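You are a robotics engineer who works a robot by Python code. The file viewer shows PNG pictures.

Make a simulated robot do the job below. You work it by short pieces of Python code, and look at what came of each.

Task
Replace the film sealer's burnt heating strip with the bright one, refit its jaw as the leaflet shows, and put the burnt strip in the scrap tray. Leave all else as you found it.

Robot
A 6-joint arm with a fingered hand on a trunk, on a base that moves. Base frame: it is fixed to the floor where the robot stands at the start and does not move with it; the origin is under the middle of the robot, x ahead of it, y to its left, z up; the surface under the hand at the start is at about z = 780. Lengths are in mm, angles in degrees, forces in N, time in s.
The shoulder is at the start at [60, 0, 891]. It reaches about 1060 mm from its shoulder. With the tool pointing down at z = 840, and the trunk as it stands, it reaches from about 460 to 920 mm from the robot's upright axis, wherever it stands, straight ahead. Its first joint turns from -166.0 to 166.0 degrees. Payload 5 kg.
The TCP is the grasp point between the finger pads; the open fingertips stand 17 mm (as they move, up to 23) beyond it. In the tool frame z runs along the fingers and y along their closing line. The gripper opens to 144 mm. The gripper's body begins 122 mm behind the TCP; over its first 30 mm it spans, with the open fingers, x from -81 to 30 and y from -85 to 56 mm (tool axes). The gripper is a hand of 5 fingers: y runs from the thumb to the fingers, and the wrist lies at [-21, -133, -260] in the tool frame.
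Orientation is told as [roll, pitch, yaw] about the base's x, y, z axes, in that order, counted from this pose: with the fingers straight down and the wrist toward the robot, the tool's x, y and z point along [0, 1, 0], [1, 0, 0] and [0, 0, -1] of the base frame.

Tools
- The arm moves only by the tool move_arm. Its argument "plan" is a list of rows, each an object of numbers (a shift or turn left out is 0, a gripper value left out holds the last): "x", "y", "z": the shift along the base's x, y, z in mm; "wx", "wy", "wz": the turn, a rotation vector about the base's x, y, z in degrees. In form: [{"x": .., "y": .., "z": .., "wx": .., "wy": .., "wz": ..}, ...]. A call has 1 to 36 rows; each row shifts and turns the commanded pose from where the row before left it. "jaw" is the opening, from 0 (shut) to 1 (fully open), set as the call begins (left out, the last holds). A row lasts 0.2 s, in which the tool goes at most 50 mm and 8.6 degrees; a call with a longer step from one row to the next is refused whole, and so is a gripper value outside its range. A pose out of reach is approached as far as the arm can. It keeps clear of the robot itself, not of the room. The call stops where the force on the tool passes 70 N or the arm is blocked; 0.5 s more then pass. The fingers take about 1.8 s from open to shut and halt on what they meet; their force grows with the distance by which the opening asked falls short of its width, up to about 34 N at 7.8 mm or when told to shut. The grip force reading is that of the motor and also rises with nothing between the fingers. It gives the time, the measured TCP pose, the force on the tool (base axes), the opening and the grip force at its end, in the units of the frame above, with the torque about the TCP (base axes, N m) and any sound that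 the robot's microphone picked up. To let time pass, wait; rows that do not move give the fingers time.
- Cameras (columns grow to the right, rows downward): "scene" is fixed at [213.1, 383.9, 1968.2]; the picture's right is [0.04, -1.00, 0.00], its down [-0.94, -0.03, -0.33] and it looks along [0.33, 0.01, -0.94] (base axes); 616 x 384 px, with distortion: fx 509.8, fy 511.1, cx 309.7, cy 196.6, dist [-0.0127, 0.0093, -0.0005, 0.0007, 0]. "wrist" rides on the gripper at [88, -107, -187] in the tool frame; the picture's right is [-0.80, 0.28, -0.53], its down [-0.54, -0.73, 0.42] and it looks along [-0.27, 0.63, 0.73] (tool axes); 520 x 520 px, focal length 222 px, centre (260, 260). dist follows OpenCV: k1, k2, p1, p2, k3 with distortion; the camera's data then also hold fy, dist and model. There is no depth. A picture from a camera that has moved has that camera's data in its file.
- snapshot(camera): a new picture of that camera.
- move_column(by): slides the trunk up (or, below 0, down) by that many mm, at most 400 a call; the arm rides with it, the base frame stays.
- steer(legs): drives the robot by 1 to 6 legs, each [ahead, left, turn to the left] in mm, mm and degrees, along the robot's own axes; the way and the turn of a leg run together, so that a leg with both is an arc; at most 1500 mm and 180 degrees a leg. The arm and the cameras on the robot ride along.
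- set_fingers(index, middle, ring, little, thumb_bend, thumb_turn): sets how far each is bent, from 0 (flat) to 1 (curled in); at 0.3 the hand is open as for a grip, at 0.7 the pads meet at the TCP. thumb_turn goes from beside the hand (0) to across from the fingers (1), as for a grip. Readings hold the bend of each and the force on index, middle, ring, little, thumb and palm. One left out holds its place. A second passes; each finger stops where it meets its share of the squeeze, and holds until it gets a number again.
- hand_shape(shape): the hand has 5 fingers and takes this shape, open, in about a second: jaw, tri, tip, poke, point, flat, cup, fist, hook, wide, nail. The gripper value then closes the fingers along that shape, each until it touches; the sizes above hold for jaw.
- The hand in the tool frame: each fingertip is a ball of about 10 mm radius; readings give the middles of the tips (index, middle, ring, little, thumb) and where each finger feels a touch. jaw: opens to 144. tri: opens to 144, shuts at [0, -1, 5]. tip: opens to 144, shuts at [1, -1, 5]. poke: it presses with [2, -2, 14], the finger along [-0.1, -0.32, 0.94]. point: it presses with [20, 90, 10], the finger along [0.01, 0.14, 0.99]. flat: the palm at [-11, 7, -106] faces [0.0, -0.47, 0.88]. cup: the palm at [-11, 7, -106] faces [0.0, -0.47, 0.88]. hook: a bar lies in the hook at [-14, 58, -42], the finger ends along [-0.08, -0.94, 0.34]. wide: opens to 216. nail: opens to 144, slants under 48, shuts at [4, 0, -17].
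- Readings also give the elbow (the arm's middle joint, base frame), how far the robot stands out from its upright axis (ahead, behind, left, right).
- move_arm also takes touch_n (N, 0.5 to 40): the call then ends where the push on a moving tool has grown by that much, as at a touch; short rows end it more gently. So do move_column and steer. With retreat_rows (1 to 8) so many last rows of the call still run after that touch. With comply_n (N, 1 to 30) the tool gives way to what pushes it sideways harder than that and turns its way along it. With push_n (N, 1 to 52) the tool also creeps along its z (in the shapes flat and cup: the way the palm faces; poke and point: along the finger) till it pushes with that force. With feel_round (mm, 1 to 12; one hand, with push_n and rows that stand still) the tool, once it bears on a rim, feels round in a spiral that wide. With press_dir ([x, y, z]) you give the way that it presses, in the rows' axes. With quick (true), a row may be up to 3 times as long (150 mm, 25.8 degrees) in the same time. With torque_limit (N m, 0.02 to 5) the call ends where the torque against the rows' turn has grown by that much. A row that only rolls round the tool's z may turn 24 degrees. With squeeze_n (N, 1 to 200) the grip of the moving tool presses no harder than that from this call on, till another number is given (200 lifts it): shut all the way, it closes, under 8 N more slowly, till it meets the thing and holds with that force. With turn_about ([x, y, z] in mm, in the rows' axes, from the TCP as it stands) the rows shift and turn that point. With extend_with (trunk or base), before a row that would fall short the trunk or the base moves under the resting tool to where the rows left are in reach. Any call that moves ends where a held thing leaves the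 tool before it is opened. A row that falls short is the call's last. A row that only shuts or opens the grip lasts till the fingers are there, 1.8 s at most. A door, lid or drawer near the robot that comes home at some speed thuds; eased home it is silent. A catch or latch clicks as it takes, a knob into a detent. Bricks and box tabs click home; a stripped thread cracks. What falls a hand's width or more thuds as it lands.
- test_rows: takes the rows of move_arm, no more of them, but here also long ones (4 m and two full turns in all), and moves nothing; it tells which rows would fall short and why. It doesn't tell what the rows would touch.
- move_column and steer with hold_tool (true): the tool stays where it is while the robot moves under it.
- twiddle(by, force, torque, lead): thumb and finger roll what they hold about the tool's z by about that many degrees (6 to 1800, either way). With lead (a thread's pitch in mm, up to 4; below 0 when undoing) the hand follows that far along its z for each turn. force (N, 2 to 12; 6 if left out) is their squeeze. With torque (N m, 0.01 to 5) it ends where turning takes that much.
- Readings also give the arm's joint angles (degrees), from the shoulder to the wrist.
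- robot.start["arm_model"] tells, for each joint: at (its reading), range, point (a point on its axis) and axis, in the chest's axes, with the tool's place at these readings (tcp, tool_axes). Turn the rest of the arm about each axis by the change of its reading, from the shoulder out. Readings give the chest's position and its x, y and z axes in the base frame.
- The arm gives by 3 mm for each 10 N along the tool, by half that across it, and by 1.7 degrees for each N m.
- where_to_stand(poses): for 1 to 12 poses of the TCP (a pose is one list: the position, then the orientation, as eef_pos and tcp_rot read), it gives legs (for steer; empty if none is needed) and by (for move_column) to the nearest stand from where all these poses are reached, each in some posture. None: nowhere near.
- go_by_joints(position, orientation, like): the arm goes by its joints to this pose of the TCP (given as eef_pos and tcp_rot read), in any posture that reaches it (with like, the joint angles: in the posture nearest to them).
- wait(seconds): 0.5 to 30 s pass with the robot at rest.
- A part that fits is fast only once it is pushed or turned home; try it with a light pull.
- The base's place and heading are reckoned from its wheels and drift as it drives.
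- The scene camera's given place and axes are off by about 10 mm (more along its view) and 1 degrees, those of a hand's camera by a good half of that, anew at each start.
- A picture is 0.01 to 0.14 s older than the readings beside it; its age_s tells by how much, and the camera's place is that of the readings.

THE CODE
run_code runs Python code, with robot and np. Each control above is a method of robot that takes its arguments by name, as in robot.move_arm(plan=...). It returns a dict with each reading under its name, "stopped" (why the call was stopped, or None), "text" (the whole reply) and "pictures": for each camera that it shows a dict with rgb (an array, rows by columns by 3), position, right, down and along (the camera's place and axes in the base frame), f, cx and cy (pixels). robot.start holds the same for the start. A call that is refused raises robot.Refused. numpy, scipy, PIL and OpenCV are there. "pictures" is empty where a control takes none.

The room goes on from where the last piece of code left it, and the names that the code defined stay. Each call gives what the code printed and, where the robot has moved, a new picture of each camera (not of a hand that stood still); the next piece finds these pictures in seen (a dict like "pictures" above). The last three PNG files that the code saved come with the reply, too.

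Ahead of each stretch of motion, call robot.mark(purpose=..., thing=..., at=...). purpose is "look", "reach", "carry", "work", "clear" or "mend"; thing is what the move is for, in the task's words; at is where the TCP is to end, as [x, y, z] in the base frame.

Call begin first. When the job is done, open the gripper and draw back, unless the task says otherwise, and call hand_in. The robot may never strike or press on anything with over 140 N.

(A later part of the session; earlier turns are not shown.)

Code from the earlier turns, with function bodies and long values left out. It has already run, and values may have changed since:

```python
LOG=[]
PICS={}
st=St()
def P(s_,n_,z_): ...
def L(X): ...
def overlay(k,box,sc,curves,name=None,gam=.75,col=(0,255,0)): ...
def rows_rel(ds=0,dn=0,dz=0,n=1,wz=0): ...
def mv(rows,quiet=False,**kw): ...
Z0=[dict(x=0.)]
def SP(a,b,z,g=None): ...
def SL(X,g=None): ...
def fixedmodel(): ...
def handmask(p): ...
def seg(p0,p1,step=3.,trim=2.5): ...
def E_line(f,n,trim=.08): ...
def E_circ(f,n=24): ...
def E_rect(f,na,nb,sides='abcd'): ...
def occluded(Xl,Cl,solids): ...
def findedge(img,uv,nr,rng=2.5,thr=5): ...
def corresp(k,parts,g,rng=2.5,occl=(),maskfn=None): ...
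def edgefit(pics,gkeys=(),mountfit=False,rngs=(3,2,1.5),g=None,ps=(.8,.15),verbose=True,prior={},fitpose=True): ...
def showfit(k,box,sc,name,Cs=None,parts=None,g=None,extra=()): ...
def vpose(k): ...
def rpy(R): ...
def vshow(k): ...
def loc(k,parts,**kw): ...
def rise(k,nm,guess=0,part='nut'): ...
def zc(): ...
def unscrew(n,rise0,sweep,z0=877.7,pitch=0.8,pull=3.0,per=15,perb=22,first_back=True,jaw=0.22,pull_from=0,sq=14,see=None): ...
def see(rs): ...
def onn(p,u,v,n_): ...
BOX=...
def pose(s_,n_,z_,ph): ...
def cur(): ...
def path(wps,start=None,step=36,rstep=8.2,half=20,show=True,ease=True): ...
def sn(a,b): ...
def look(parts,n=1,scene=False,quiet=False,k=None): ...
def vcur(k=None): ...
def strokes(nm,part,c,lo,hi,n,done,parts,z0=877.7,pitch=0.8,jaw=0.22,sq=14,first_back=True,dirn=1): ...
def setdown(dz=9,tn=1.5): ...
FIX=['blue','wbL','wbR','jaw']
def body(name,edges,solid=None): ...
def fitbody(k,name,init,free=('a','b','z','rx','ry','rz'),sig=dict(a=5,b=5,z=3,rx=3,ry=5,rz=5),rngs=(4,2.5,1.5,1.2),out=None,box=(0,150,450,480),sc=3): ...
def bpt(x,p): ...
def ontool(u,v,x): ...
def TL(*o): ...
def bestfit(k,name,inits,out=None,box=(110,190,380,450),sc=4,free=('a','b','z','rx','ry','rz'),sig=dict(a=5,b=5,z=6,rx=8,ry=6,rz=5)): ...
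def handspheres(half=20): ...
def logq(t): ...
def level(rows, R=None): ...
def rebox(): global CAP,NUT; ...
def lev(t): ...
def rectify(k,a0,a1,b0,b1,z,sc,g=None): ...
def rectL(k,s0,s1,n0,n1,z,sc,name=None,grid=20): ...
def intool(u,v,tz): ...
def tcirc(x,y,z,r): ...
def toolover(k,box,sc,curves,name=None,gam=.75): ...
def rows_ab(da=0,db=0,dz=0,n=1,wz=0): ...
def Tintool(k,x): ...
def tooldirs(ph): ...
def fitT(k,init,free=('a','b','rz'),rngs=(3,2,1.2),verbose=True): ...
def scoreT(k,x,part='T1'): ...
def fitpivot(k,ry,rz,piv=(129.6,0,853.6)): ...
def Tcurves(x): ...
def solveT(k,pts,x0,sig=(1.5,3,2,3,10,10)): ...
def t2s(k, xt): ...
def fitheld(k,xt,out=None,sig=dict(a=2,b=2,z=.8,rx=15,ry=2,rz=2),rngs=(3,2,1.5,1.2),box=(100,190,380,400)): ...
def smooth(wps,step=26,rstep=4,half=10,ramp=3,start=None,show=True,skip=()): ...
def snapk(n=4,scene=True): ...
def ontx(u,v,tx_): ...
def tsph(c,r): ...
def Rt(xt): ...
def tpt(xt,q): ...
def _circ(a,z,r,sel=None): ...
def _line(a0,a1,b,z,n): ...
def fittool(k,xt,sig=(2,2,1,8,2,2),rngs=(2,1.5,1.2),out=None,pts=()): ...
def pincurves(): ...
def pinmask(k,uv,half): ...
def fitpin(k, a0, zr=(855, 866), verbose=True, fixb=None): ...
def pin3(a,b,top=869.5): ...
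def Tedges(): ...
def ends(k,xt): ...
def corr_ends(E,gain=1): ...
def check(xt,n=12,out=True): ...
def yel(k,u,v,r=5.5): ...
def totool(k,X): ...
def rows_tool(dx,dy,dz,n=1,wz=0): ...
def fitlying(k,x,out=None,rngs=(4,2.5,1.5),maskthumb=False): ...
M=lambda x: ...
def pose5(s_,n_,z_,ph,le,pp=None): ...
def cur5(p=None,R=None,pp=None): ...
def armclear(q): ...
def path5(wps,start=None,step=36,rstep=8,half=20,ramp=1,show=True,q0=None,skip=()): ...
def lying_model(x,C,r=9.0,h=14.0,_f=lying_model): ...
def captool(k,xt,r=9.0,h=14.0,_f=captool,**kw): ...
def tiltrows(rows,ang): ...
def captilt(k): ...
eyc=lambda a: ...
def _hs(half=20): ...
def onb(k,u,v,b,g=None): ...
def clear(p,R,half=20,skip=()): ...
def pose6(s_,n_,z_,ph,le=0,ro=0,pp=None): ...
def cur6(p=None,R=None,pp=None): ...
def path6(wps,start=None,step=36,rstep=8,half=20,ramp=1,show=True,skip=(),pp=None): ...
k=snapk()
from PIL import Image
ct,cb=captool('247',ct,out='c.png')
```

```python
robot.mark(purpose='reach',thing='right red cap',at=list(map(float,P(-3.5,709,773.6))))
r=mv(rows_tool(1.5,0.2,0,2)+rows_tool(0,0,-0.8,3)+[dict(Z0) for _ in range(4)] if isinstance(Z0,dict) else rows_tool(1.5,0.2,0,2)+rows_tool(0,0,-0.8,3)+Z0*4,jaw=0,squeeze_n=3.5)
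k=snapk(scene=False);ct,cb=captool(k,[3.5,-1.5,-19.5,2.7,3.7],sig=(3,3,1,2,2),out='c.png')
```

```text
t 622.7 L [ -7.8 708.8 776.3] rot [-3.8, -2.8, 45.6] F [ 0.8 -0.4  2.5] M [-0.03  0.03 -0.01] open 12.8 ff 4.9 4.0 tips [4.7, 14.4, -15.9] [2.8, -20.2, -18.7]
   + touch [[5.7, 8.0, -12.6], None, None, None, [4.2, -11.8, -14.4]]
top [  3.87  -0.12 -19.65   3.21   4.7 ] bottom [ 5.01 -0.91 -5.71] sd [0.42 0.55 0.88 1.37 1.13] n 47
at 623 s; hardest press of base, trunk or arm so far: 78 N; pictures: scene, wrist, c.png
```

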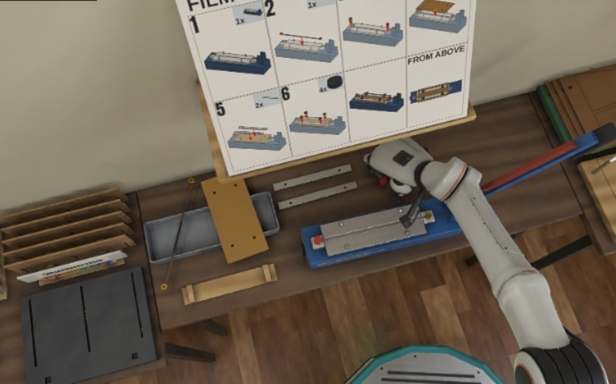

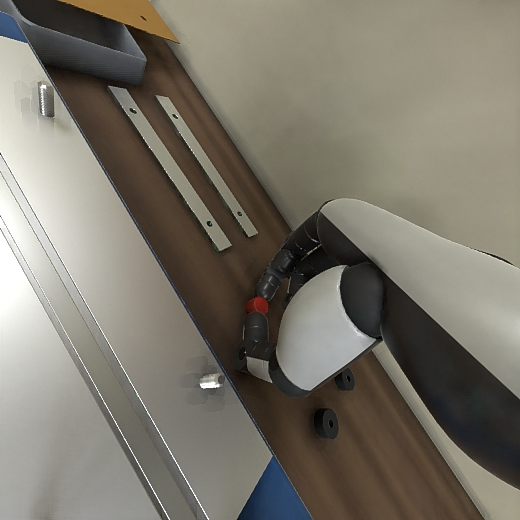

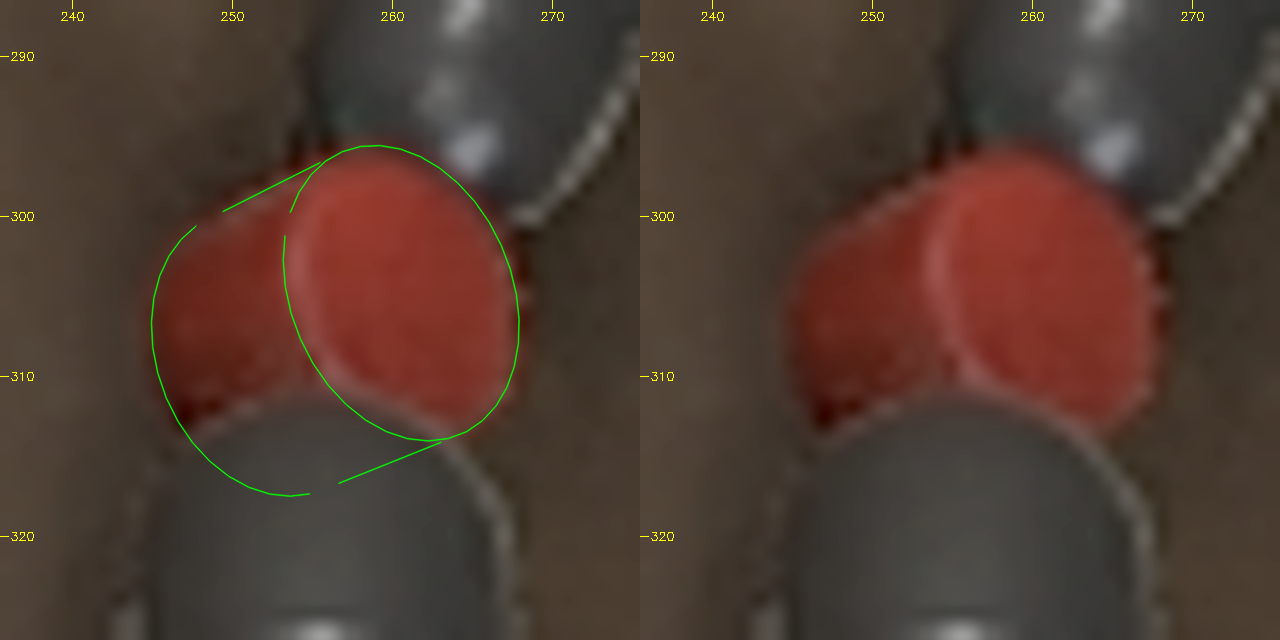

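```python
pinR=SP(130.1,0.1,869.5)
robot.mark(purpose='carry',thing='right red cap',at=list(map(float,SP(132,0,868))))
r=mv(rows_rel(0,0,6,2))
k=snapk(scene=False);ct,cb=captool(k,ct,sig=(3,3,1,3,3),out='c.png')
print(cur6(),L(pinR))
BOX.pop('pcapR',None)
sR,nR=sn(130.1,0.1)
for ph,le in [(30,4),(30,7),(35,4),(25,4),(40,4),(45,4),(20,4)]:
    p,R=pose6(sR,nR,873,ph,le,2.7)
    print(ph,le,{k_:round(v,1) for k_,v in clear(p,R,17,('pinR',)).items() if v<25})
```

```text
t 623.6 L [ -9.  707.8 780.1] rot [-3.8, -2.8, 45.6] F [-0.1 -0.3 -0.5] M [-0.   -0.01 -0.01] open 12.4 ff 3.0 3.0 tips [4.8, 16.5, -15.8] [2.8, -20.2, -18.7]
   + touch [[4.6, 7.2, -15.6], None, None, None, [4.6, -9.3, -16.4]]
top [  4.09  -0.43 -19.88   3.47   5.41] bottom [ 5.41 -1.28 -5.97] sd [0.42 0.55 0.88 1.6  1.25] n 48
[-11.78531302 703.65770885 796.45167342  27.85120098   3.8
   2.8       ] [ 45.35327624 574.61655751 869.5       ]
30 4 {'base': np.float64(22.5), 'jaw': np.float64(7.5), 'posts': np.float64(10.3), 'lever': np.float64(3.7)}
30 7 {'base': np.float64(22.5), 'jaw': np.float64(7.5), 'posts': np.float64(12.5), 'lever': np.float64(10.0)}
35 4 {'base': np.float64(22.5), 'jaw': np.float64(7.5), 'posts': np.float64(10.8), 'lever': np.float64(3.4)}
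25 4 {'base': np.float64(22.5), 'jaw': np.float64(7.5), 'posts': np.float64(7.8), 'lever': np.float64(4.6)}
40 4 {'base': np.float64(22.5), 'jaw': np.float64(7.5), 'studs': np.float64(23.2), 'posts': np.float64(7.1), 'lever': np.float64(3.5)}
45 4 {'base': np.float64(22.5), 'jaw': np.float64(7.5), 'studs': np.float64(21.0), 'posts': np.float64(3.5), 'lever': np.float64(3.9)}
20 4 {'base': np.float64(22.5), 'jaw': np.float64(7.5), 'posts': np.float64(5.8), 'lever': np.float64(6.3)}
at 624 s; hardest press of base, trunk or arm so far: 78 N; pictures: scene, wrist, c.png
```

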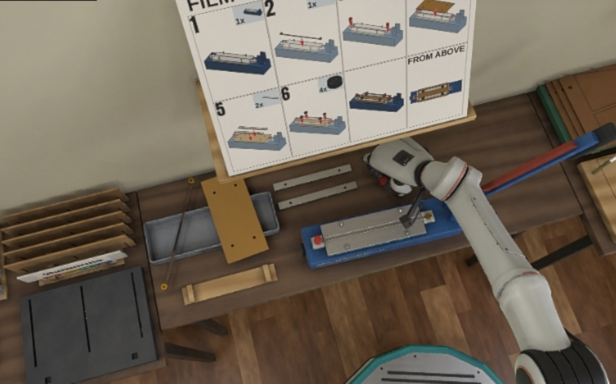

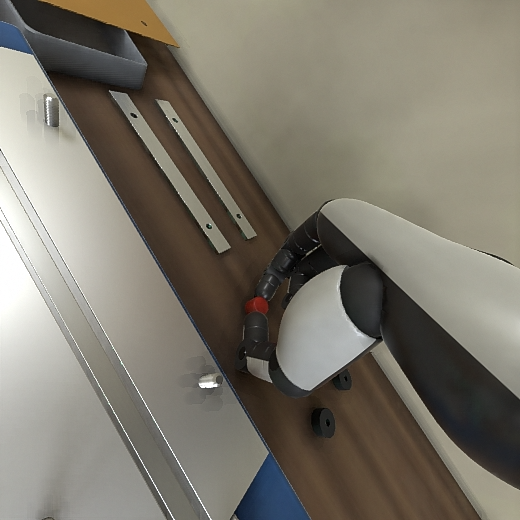

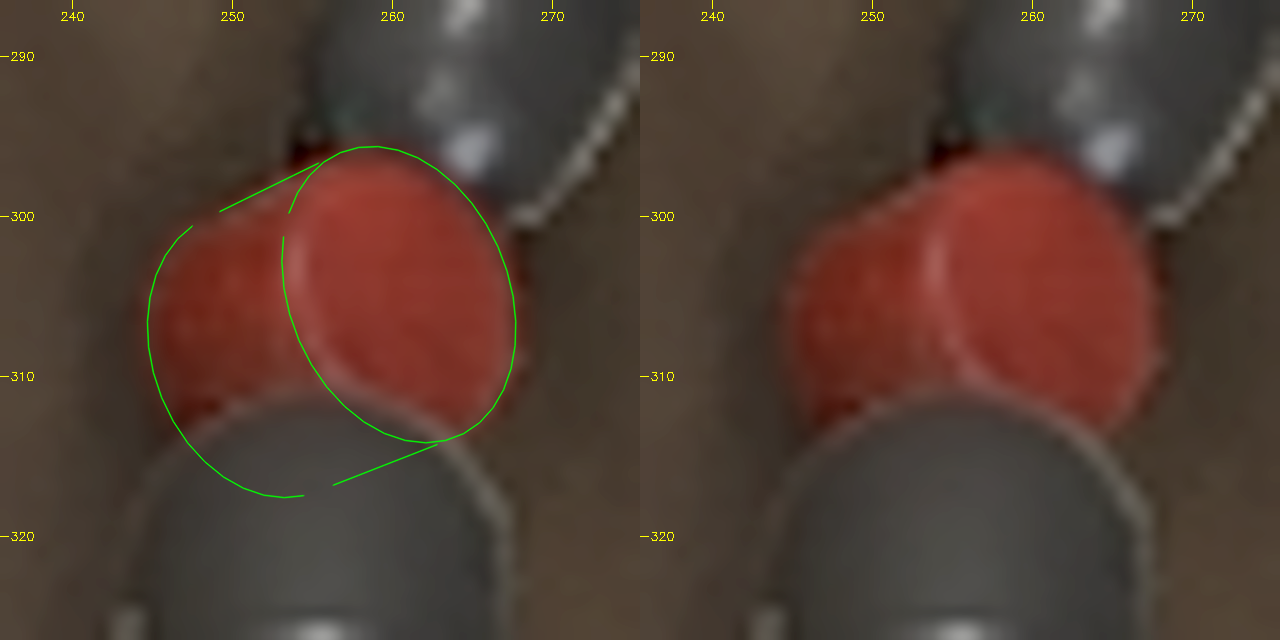

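```python
print(cur6(pp=cb))
wp=[(-8,697,818,28,4,2.8),(3,668,862,29,5,2.8),(28,615,883,30,6.5,3),(sR-0.5,nR+1,876,30,6.5,3)]
rows=path6(wp,half=17,pp=cb,step=32,skip=('pinR',))
t=robot.test_rows(plan=rows);print(t['text'][:300])
```

```text
[-13.36879472 703.66189554 785.62616962  27.85120098   3.8
   2.8       ]
8 rows; clearance {'base': 8, 'jaw': 9, 'studs': 22, 'table': 6, 'pNL': 18, 'posts': 14, 'lever': 16} q [ -4.  -5.   0. 118.  26.  45. -82.]
every row is in reach
fingertips at the last pose, as now bent (base frame): [[575.0, 141.0, 886.0], [566.0, 117.0, 947.0], [579.0, 99.0, 960.0], [589.0, 88.0, 969.0], [552.0, 114.0, 887.0]]
at 624 s; hardest press of base, trunk or arm so far: 78 N; pictures: scene, wrist
```

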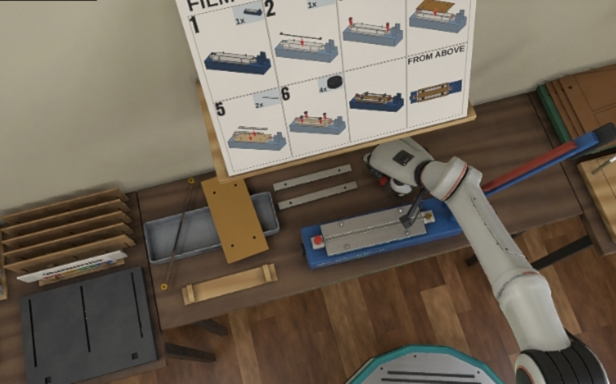

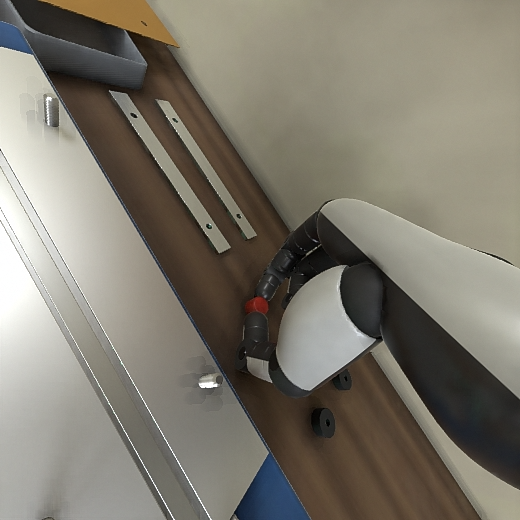

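```python
k=look(FIX,n=3,quiet=True)
p,R=vpose(k);s0=cur6(p,R,pp=cb);print(s0, cur6(pp=cb))
wp=[(-9,704,822,28,4,2.8),(2,678,866,29,5,2.8),(28,620,884,30,6.5,3),(sR-0.5,nR+0.5,876,30,6.5,3)]
rows=path6(wp,start=s0,half=17,pp=cb,step=32,skip=('pinR',))
r=mv(rows)
k=look(FIX,n=4,quiet=True);ct,cb=captool(k,ct,sig=(3,3,1,3,3),out='c.png')
p,R=vpose(k);print(cur6(p,R,pp=cb),'bottom',SL(p+R@cb),'top',SL(p+R@ct[:3]))
```

```text
[-12.94749677 704.23321727 786.09693845  27.91223329   3.81407851
   2.82571421] [-13.36879472 703.66189554 785.62616962  27.85120098   3.8
   2.8       ]
8 rows; clearance {'base': 9, 'jaw': 9, 'studs': 22, 'table': 7, 'pNL': 17, 'posts': 14, 'lever': 16} q [ -3.  -5.   0. 118.  26.  45. -82.]
t 626.3 L [ 53.6 581.4 869.9] rot [-6.1, -2.9, 47.7] F [ 1.  -0.3  0.6] M [-0.01 -0.02  0.  ] open 12.4 ff 3.0 3.0 tips [3.6, 16.4, -15.1] [4.4, -19.6, -17.4]
   + touch [[3.4, 8.2, -15.6], None, None, None, [4.4, -9.7, -17.1]]
top [  4.66   0.06 -19.56   3.32   6.89] bottom [ 6.34 -0.75 -5.69] sd [0.44 0.57 0.91 1.58 1.31] n 48
[ 46.04340183 577.86619472 874.34013792  30.06732637   6.14506955
   3.06692607] bottom [130.69145925   3.36903522 874.34013792] top [130.81306024   3.51764913 888.33882097]
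at 626 s; hardest press of base, trunk or arm so far: 78 N; pictures: scene, wrist, c.png
```

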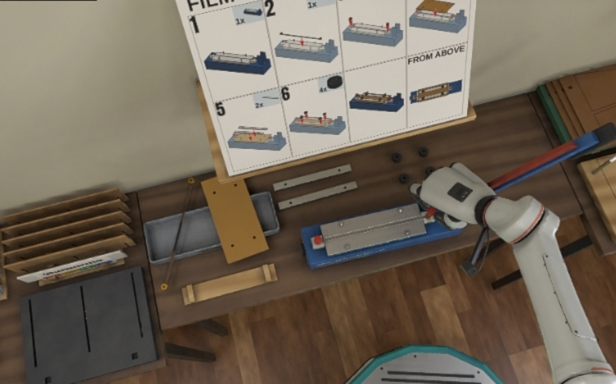

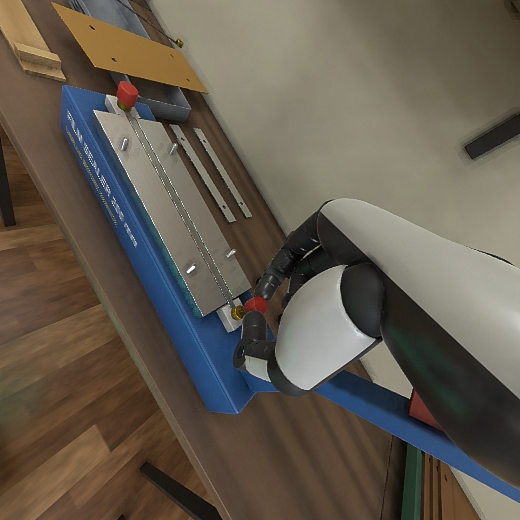

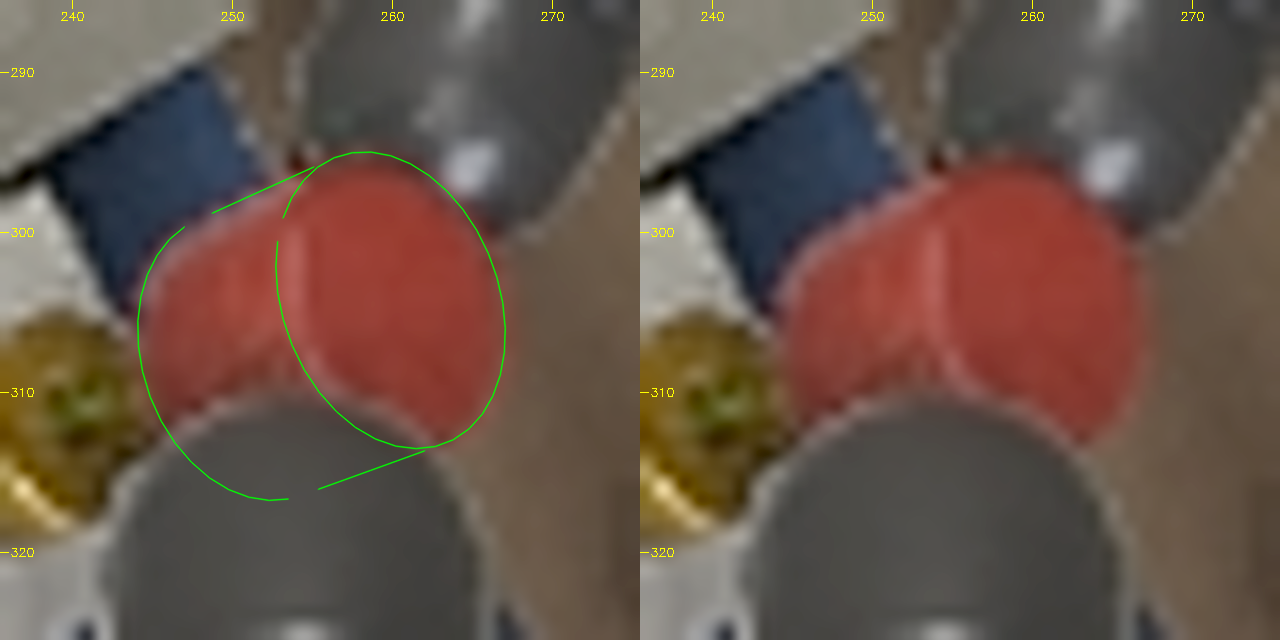

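```python
print(FIX)
vshow(k)
t_=np.linspace(0,2*np.pi,40)
cur_=pin3(130.1,0.1)+[SP(130.1+7*np.cos(t_),0.1+7*np.sin(t_),np.full(40,861.))]
try:
    a=overlay(k,(222,290,262,330),16,cur_);b=overlay(k,(222,290,262,330),16,[])
    Image.fromarray(np.hstack([a,b])).save('o.png')
except Exception as e: print(e)
```

```text
['blue', 'wbL', 'wbR', 'jaw']
251 vision [136.01   7.9  869.41] [-6.15 -3.07 32.05] read [138.1   7.1 869.9] [-6.1 -2.9 31.9]
at 626 s; hardest press of base, trunk or arm so far: 78 N; pictures: o.png
```

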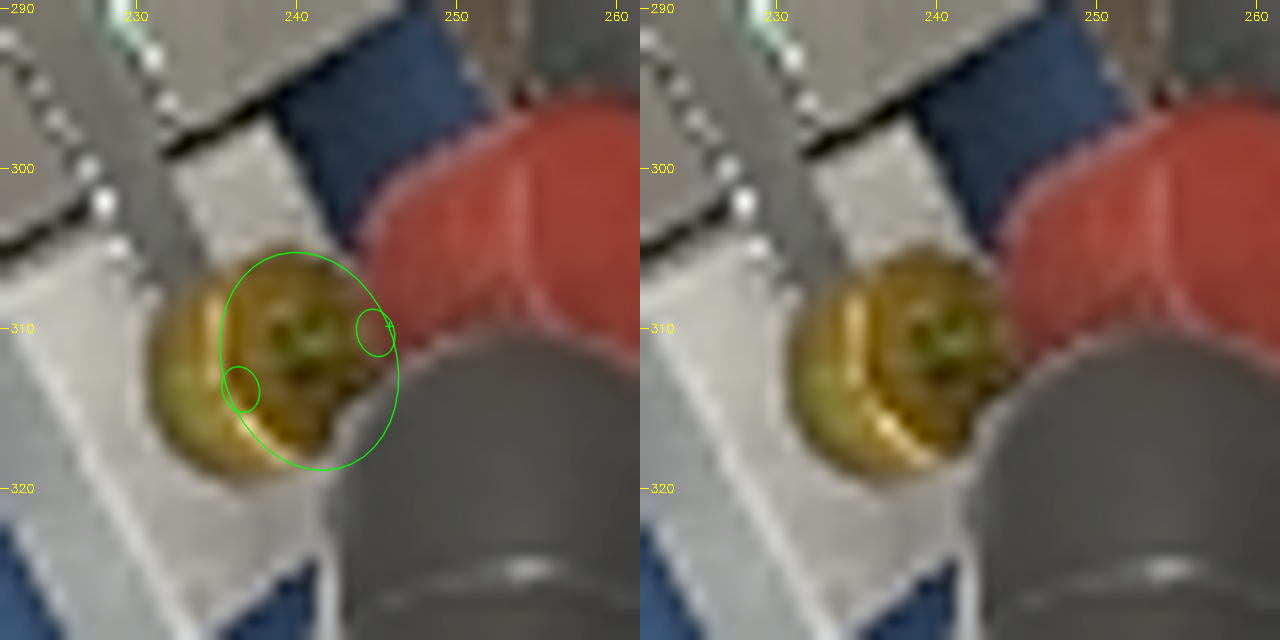

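```python
r=mv(rows_ab(-1.1,-3.2,-2,2))
k=look(FIX,n=4,quiet=True);ct,cb=captool(k,[4.2,-0.3,-19.7,3.3,5.5],sig=(3,3,.6,2,2),out='c.png')
p,R=vpose(k);print(cur6(p,R,pp=cb),'bottom',SL(p+R@cb),'top',SL(p+R@ct[:3]))
a=overlay(k,(228,288,272,332),14,cur_);b=overlay(k,(228,288,272,332),14,[])
Image.fromarray(np.hstack([a,b])).save('o.png')
```

```text
t 627.1 L [ 50.5 577.1 868.6] rot [-6.3, -3.0, 47.7] F [0.2 0.4 0.3] M [0.01 0.02 0.  ] open 12.5 ff 2.7 2.7 tips [4.4, 15.0, -16.2] [3.2, -19.7, -17.6]
   + touch [[4.3, 7.5, -16.0], None, None, None, [3.7, -9.8, -17.5]]
top [  4.46  -0.03 -19.62   4.49   5.21] bottom [ 5.73 -1.13 -5.72] sd [0.32 0.39 0.58 1.32 1.26] n 49
[ 44.40640372 573.50464154 872.36044426  30.01454254   6.12969718
   2.94772183] bottom [129.18721334  -1.04006369 872.36044426] top [ 1.28796668e+02 -8.39773069e-01  8.86353563e+02]
at 627 s; hardest press of base, trunk or arm so far: 78 N; pictures: scene, wrist, c.png, o.png
```

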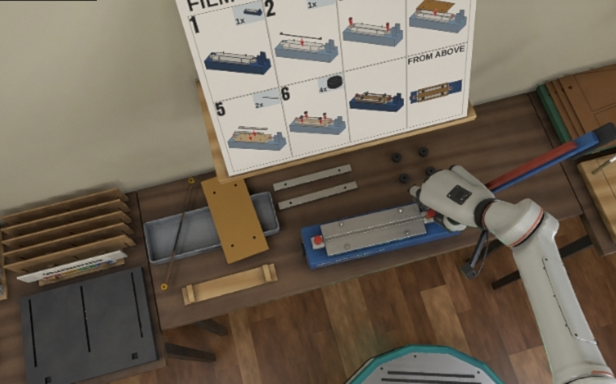

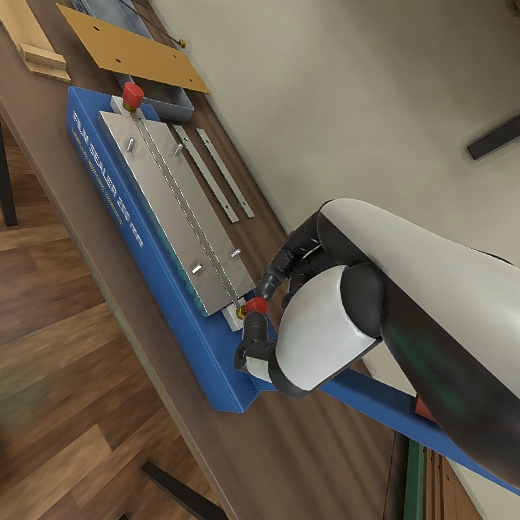

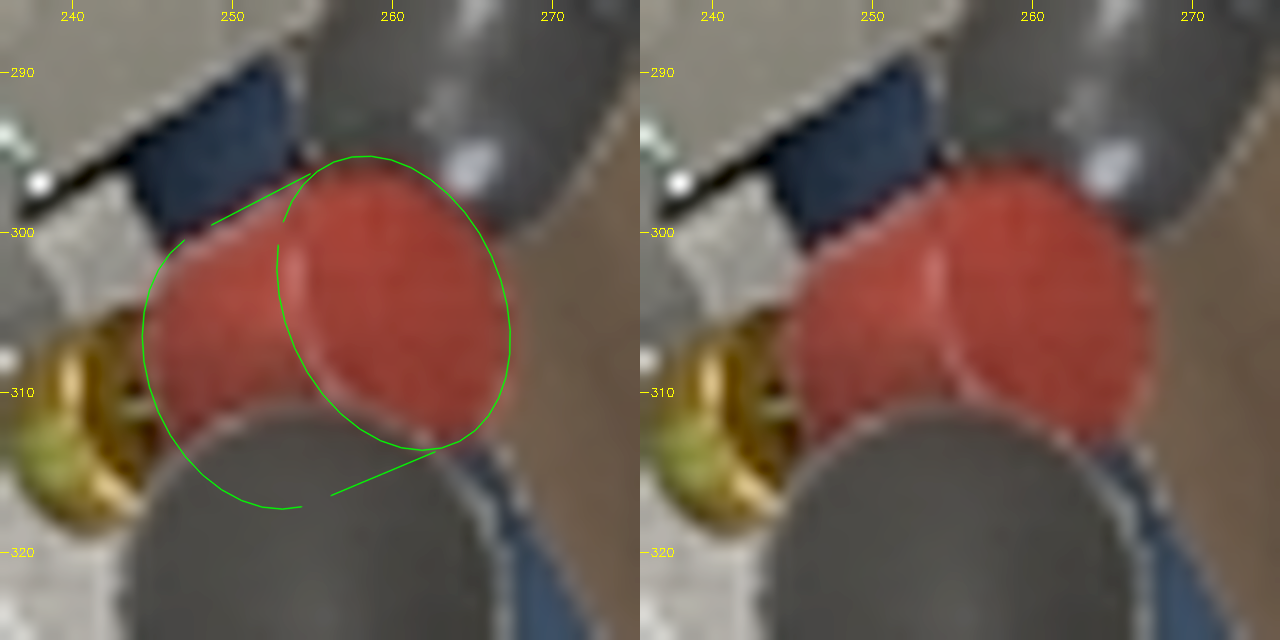

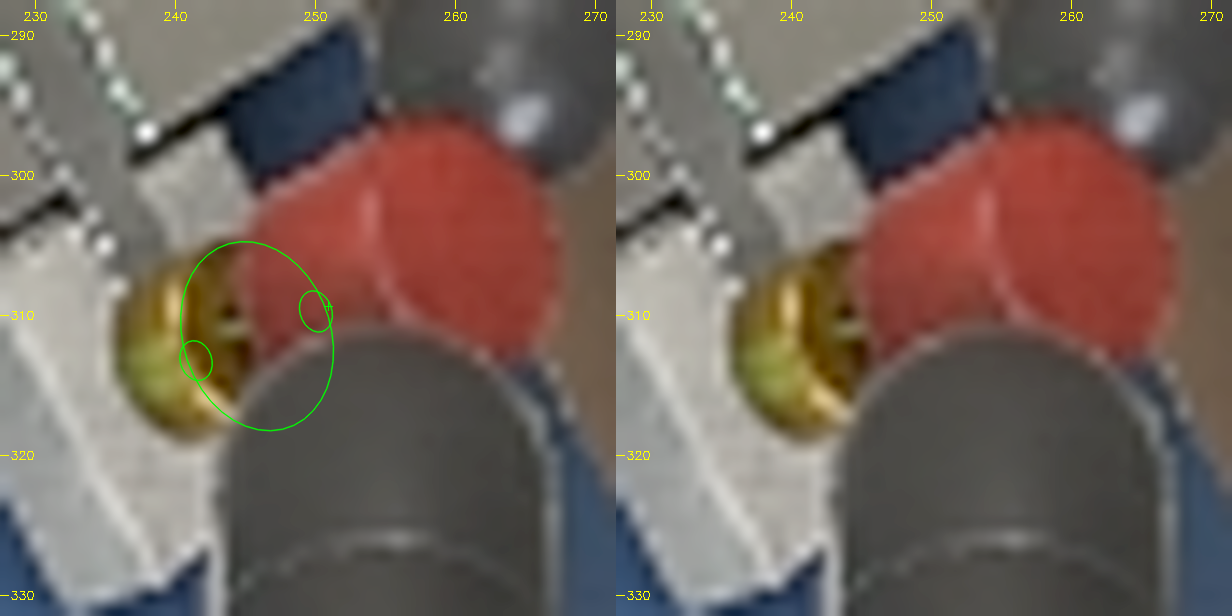

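```python
robot.mark(purpose='work',thing='right red cap onto its pin',at=list(map(float,SP(134.5,3.5,854))))
r=mv(rows_ab(0.6,0.7,-1,1)+rows_ab(0,0,-8,8),touch_n=1.8)
k=look(FIX,n=4,quiet=True);ct,cb=captool(k,ct,sig=(3,3,.6,3,3),out='c.png')
p,R=vpose(k);print(cur6(p,R,pp=cb),'bottom',SL(p+R@cb).round(1),'top',SL(p+R@ct[:3]).round(1))
```

```text
t 629.0 L [ 50.6 576.7 864.4] rot [-6.3, -3.0, 47.7] F [ 0.1 -0.   0.2] M [-0.03 -0.    0.01] open 12.7 ff 2.9 2.9 tips [4.4, 15.0, -16.2] [3.2, -19.7, -17.6]
   STOP stopped in row 7: the force on the tool changed by as much as was asked; the commanded pose now lies on the row's line, as far along as the tool got
   + touch [[3.1, 6.9, -16.4], None, None, None, [4.6, -9.8, -17.3]]
top [  4.18  -0.   -19.72   5.5    4.57] bottom [ 5.29 -1.34 -5.83] sd [0.32 0.39 0.58 1.58 1.46] n 49
[ 45.33338576 573.91424886 867.96881888  30.04997515   6.12845658
   3.01062746] bottom [ 1.301e+02 -6.000e-01  8.680e+02] top [ 1.295e+02 -3.000e-01  8.820e+02]
at 629 s; hardest press of base, trunk or arm so far: 78 N; pictures: scene, wrist, c.png
```

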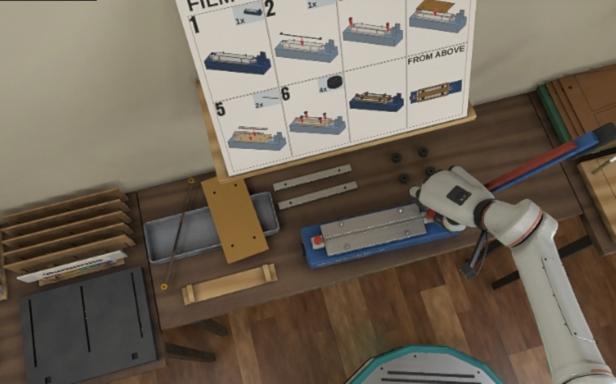

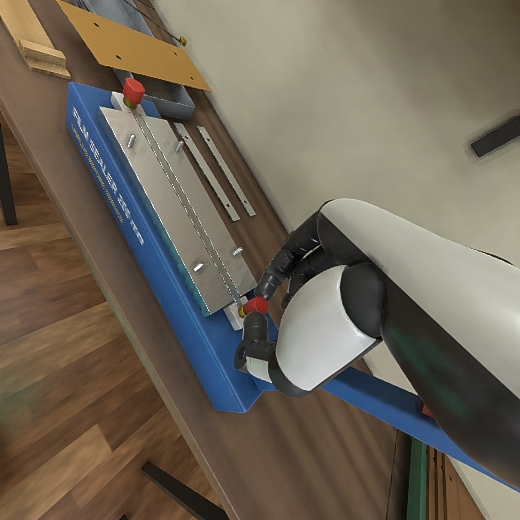

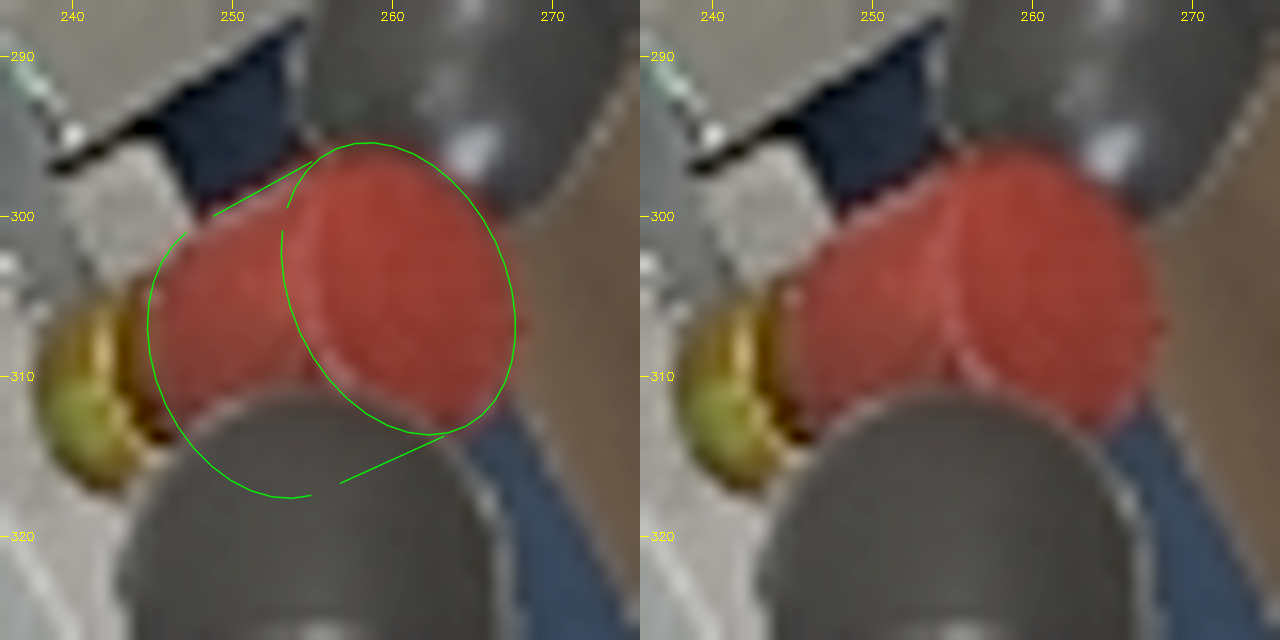

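```python
r=mv(rows_ab(0,0.3,-4.5,5),touch_n=2.5)
k=look(FIX,n=4,quiet=True);ct,cb=captool(k,ct,sig=(3,3,.8,3,3),out='c.png')
p,R=vpose(k);print(cur6(p,R,pp=cb),'bottom',SL(p+R@cb).round(1),'top',SL(p+R@ct[:3]).round(1))
```

```text
t 630.2 L [ 49.9 578.5 859.6] rot [-6.3, -2.9, 47.6] F [-0.2  0.5  0.4] M [ 0.01 -0.04  0.  ] open 12.6 ff 3.0 2.8 tips [4.4, 15.0, -16.2] [3.2, -19.7, -17.6]
   + touch [[3.7, 7.1, -15.4], None, None, None, [4.1, -10.6, -17.2]]
top [  4.42  -0.07 -19.81   6.09   3.13] bottom [ 5.18 -1.55 -5.9 ] sd [0.38 0.48 0.75 1.58 1.35] n 49
[ 44.25197712 575.35180617 863.64617662  29.99898684   6.07965923
   2.89180748] bottom [1.290e+02 8.000e-01 8.636e+02] top [128.    1.1 877.6]
at 630 s; hardest press of base, trunk or arm so far: 78 N; pictures: scene, wrist, c.png
```

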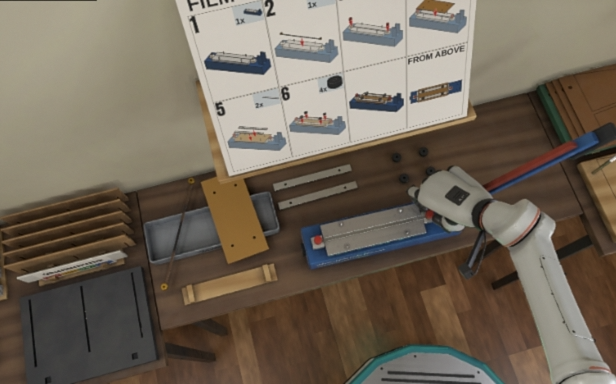

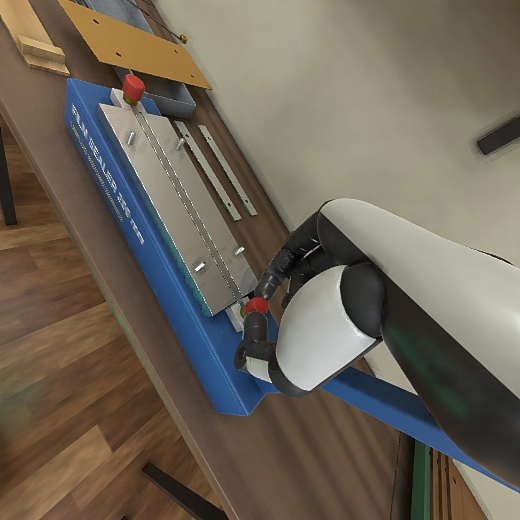

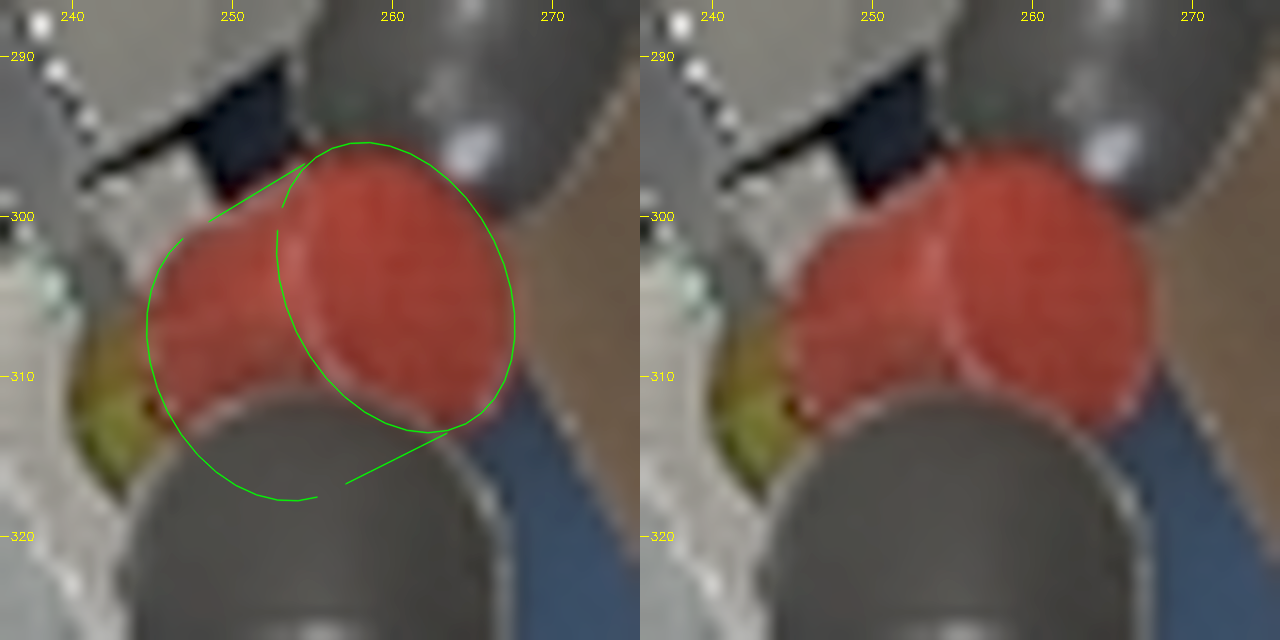

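```python
zc0=st.p[2]
r=mv(rows_ab(0.6,-0.3,-1,2)+rows_ab(0,0,-12,10),jaw=0,squeeze_n=10,touch_n=14)
print(r['text'][:600])
k=look(FIX,n=4,quiet=True);ct,cb=captool(k,ct,sig=(3,3,1.5,3,3),out='c.png')
p,R=vpose(k);print(cur6(p,R,pp=cb),'bottom',SL(p+R@cb).round(1),'top',SL(p+R@ct[:3]).round(1))
```

```text
t 633.0 L [ 51.2 579.4 849.6] rot [-6.3, -3.2, 47.7] F [-1.5  2.3 10.6] M [-0.08  0.   -0.02] open 14.0 ff 10.9 8.5 tips [4.6, 14.2, -17.3] [3.5, -18.4, -19.0]
   + touch [[3.9, 7.4, -18.6], None, None, None, [3.6, -9.6, -19.6]]
   + heard snap
t: 633.0
eef_pos: [568.0, 125.4, 849.6]
tcp_rot: [-6.3, -3.2, 47.7]
wrist_force: [1.7, 2.1, 10.6]
moment: [-0.02, 0.08, -0.02]
opening: 14.0
finger_force: 10.1
shape: nail
bend: [0.74, 1.0, 1.0, 1.0, 0.51, 1.0]
finger forces: [10.9, 0.0, 0.0, 0.0, 8.5, 0.0]
fingertips: [[4.6, 14.2, -17.3], [-11.7, -4.3, -82.5], [-35.9, -6.2, -92.8], [-52.3, -8.2, -100.2], [3.5, -18.4, -19.0]]
touch: [[3.9, 7.4, -18.6], -, -, -, [3.6, -9.6, -19.6]]
joint angles: [-3.1, -3.8, 0.0, 119.6, 29.4, 43.0, -84.8]
elbow: [74.8, 1.1, 1247.8]
joints allow a turn about the tool's z of: [20.0, -90.0]
trunk travel left (down
top [  2.64   2.37 -21.59   4.68   5.87] bottom [ 4.07  1.23 -7.71] sd [0.58 0.73 1.19 1.43 1.38] n 53
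[ 45.34636431 578.31394014 856.77712826  30.0113544    6.17491545
   3.10960083] bottom [130.    3.8 856.8] top [129.7   4.1 870.8]
at 633 s; hardest press of base, trunk or arm so far: 78 N; pictures: scene, wrist, c.png
```

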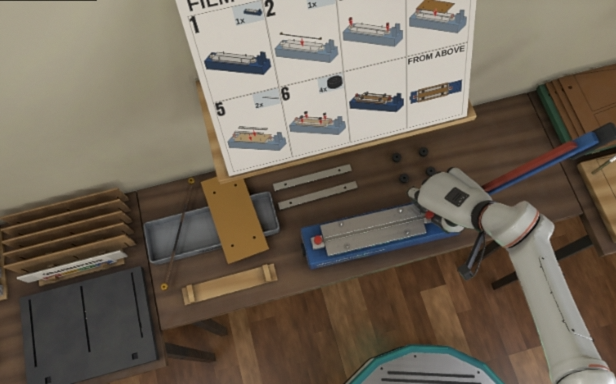

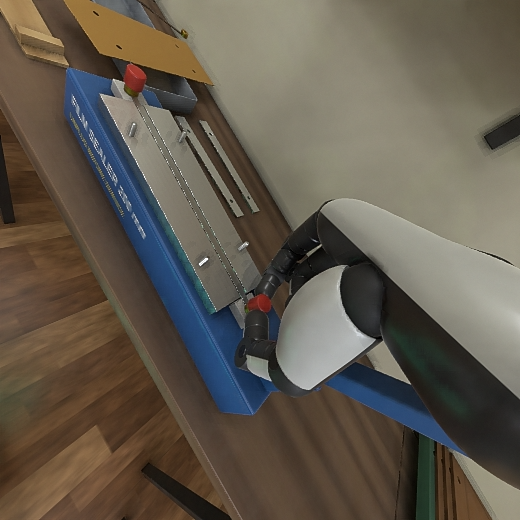

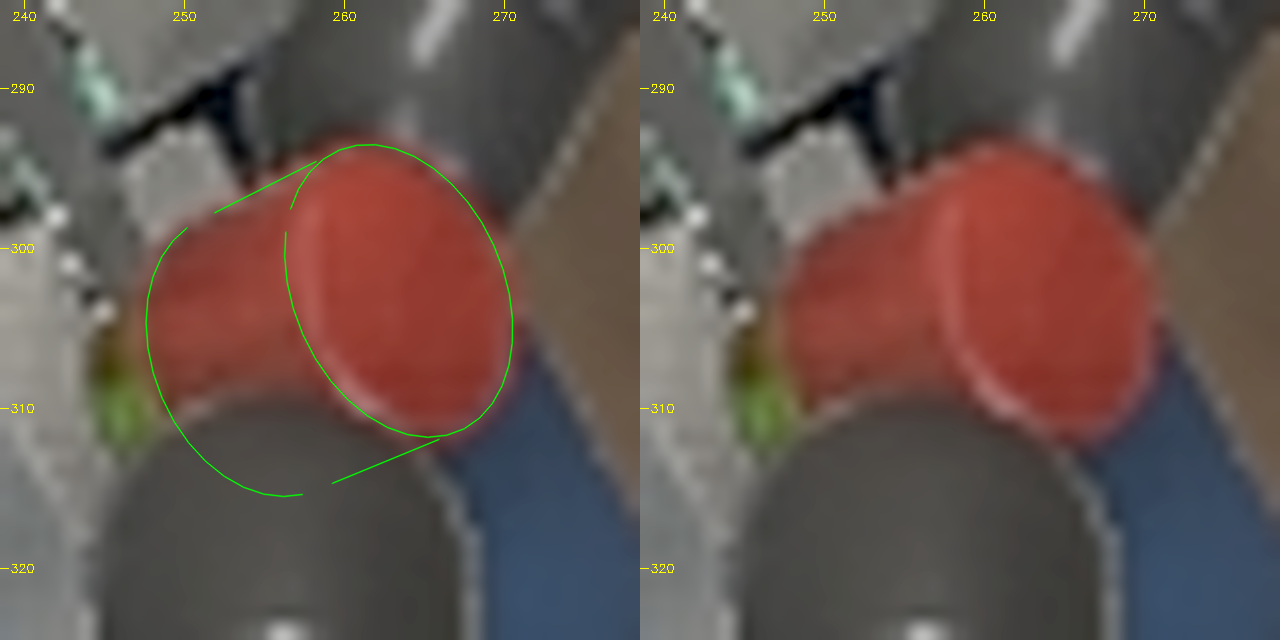

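```python
r=mv(rows_ab(0,0,8,3))
r=mv(rows_ab(0,0,3,3)+[dict(x=0.0),dict(x=0.0)],touch_n=3.5)
k=look(FIX,n=4,quiet=True);print(rise(k,'R',0,'cap') if False else '')
p,R=vpose(k);ct0=np.r_[totool(k,SP(130.1,0.1,876.0)),captilt(k)];print(ct0)
ct,cb=captool(k,ct0,sig=(1,1,1,2,2),out='c.png');print('top',SL(p+R@ct[:3]).round(1))
```

```text
t 633.8 L [ 51.4 577.5 852. ] rot [-6.3, -2.9, 47.7] F [-1.8  5.6 -0.2] M [-0.09 -0.01 -0.01] open 12.2 ff 11.4 6.6 tips [4.5, 15.0, -16.2] [3.9, -17.7, -18.3]
   + touch [[4.3, 7.9, -17.6], None, None, None, [3.8, -9.2, -19.0]]
t 635.1 L [ 50.1 577.6 854.3] rot [-6.2, -3.0, 47.7] F [-1.9  3.2 -1.3] M [-0.09 -0.03 -0.02] open 11.4 ff 10.7 6.6 tips [4.5, 15.0, -16.2] [3.9, -17.7, -18.3]
   STOP stopped in row 4: the force on the tool changed by as much as was asked; the commanded pose now lies on the row's line, as far along as the tool got
   + touch [[4.3, 8.3, -17.3], None, None, None, [4.5, -8.1, -17.9]]

[  3.74990492  -0.69659542 -23.14509673   2.84912946   6.11001589]
top [  4.42   0.12 -22.89   4.08   6.61] bottom [ 6.02 -0.88 -9.02] sd [0.38 0.48 0.75 1.44 1.23] n 45
top [1.291e+02 5.000e-01 8.757e+02]
at 635 s; hardest press of base, trunk or arm so far: 78 N; pictures: scene, wrist, c.png
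```

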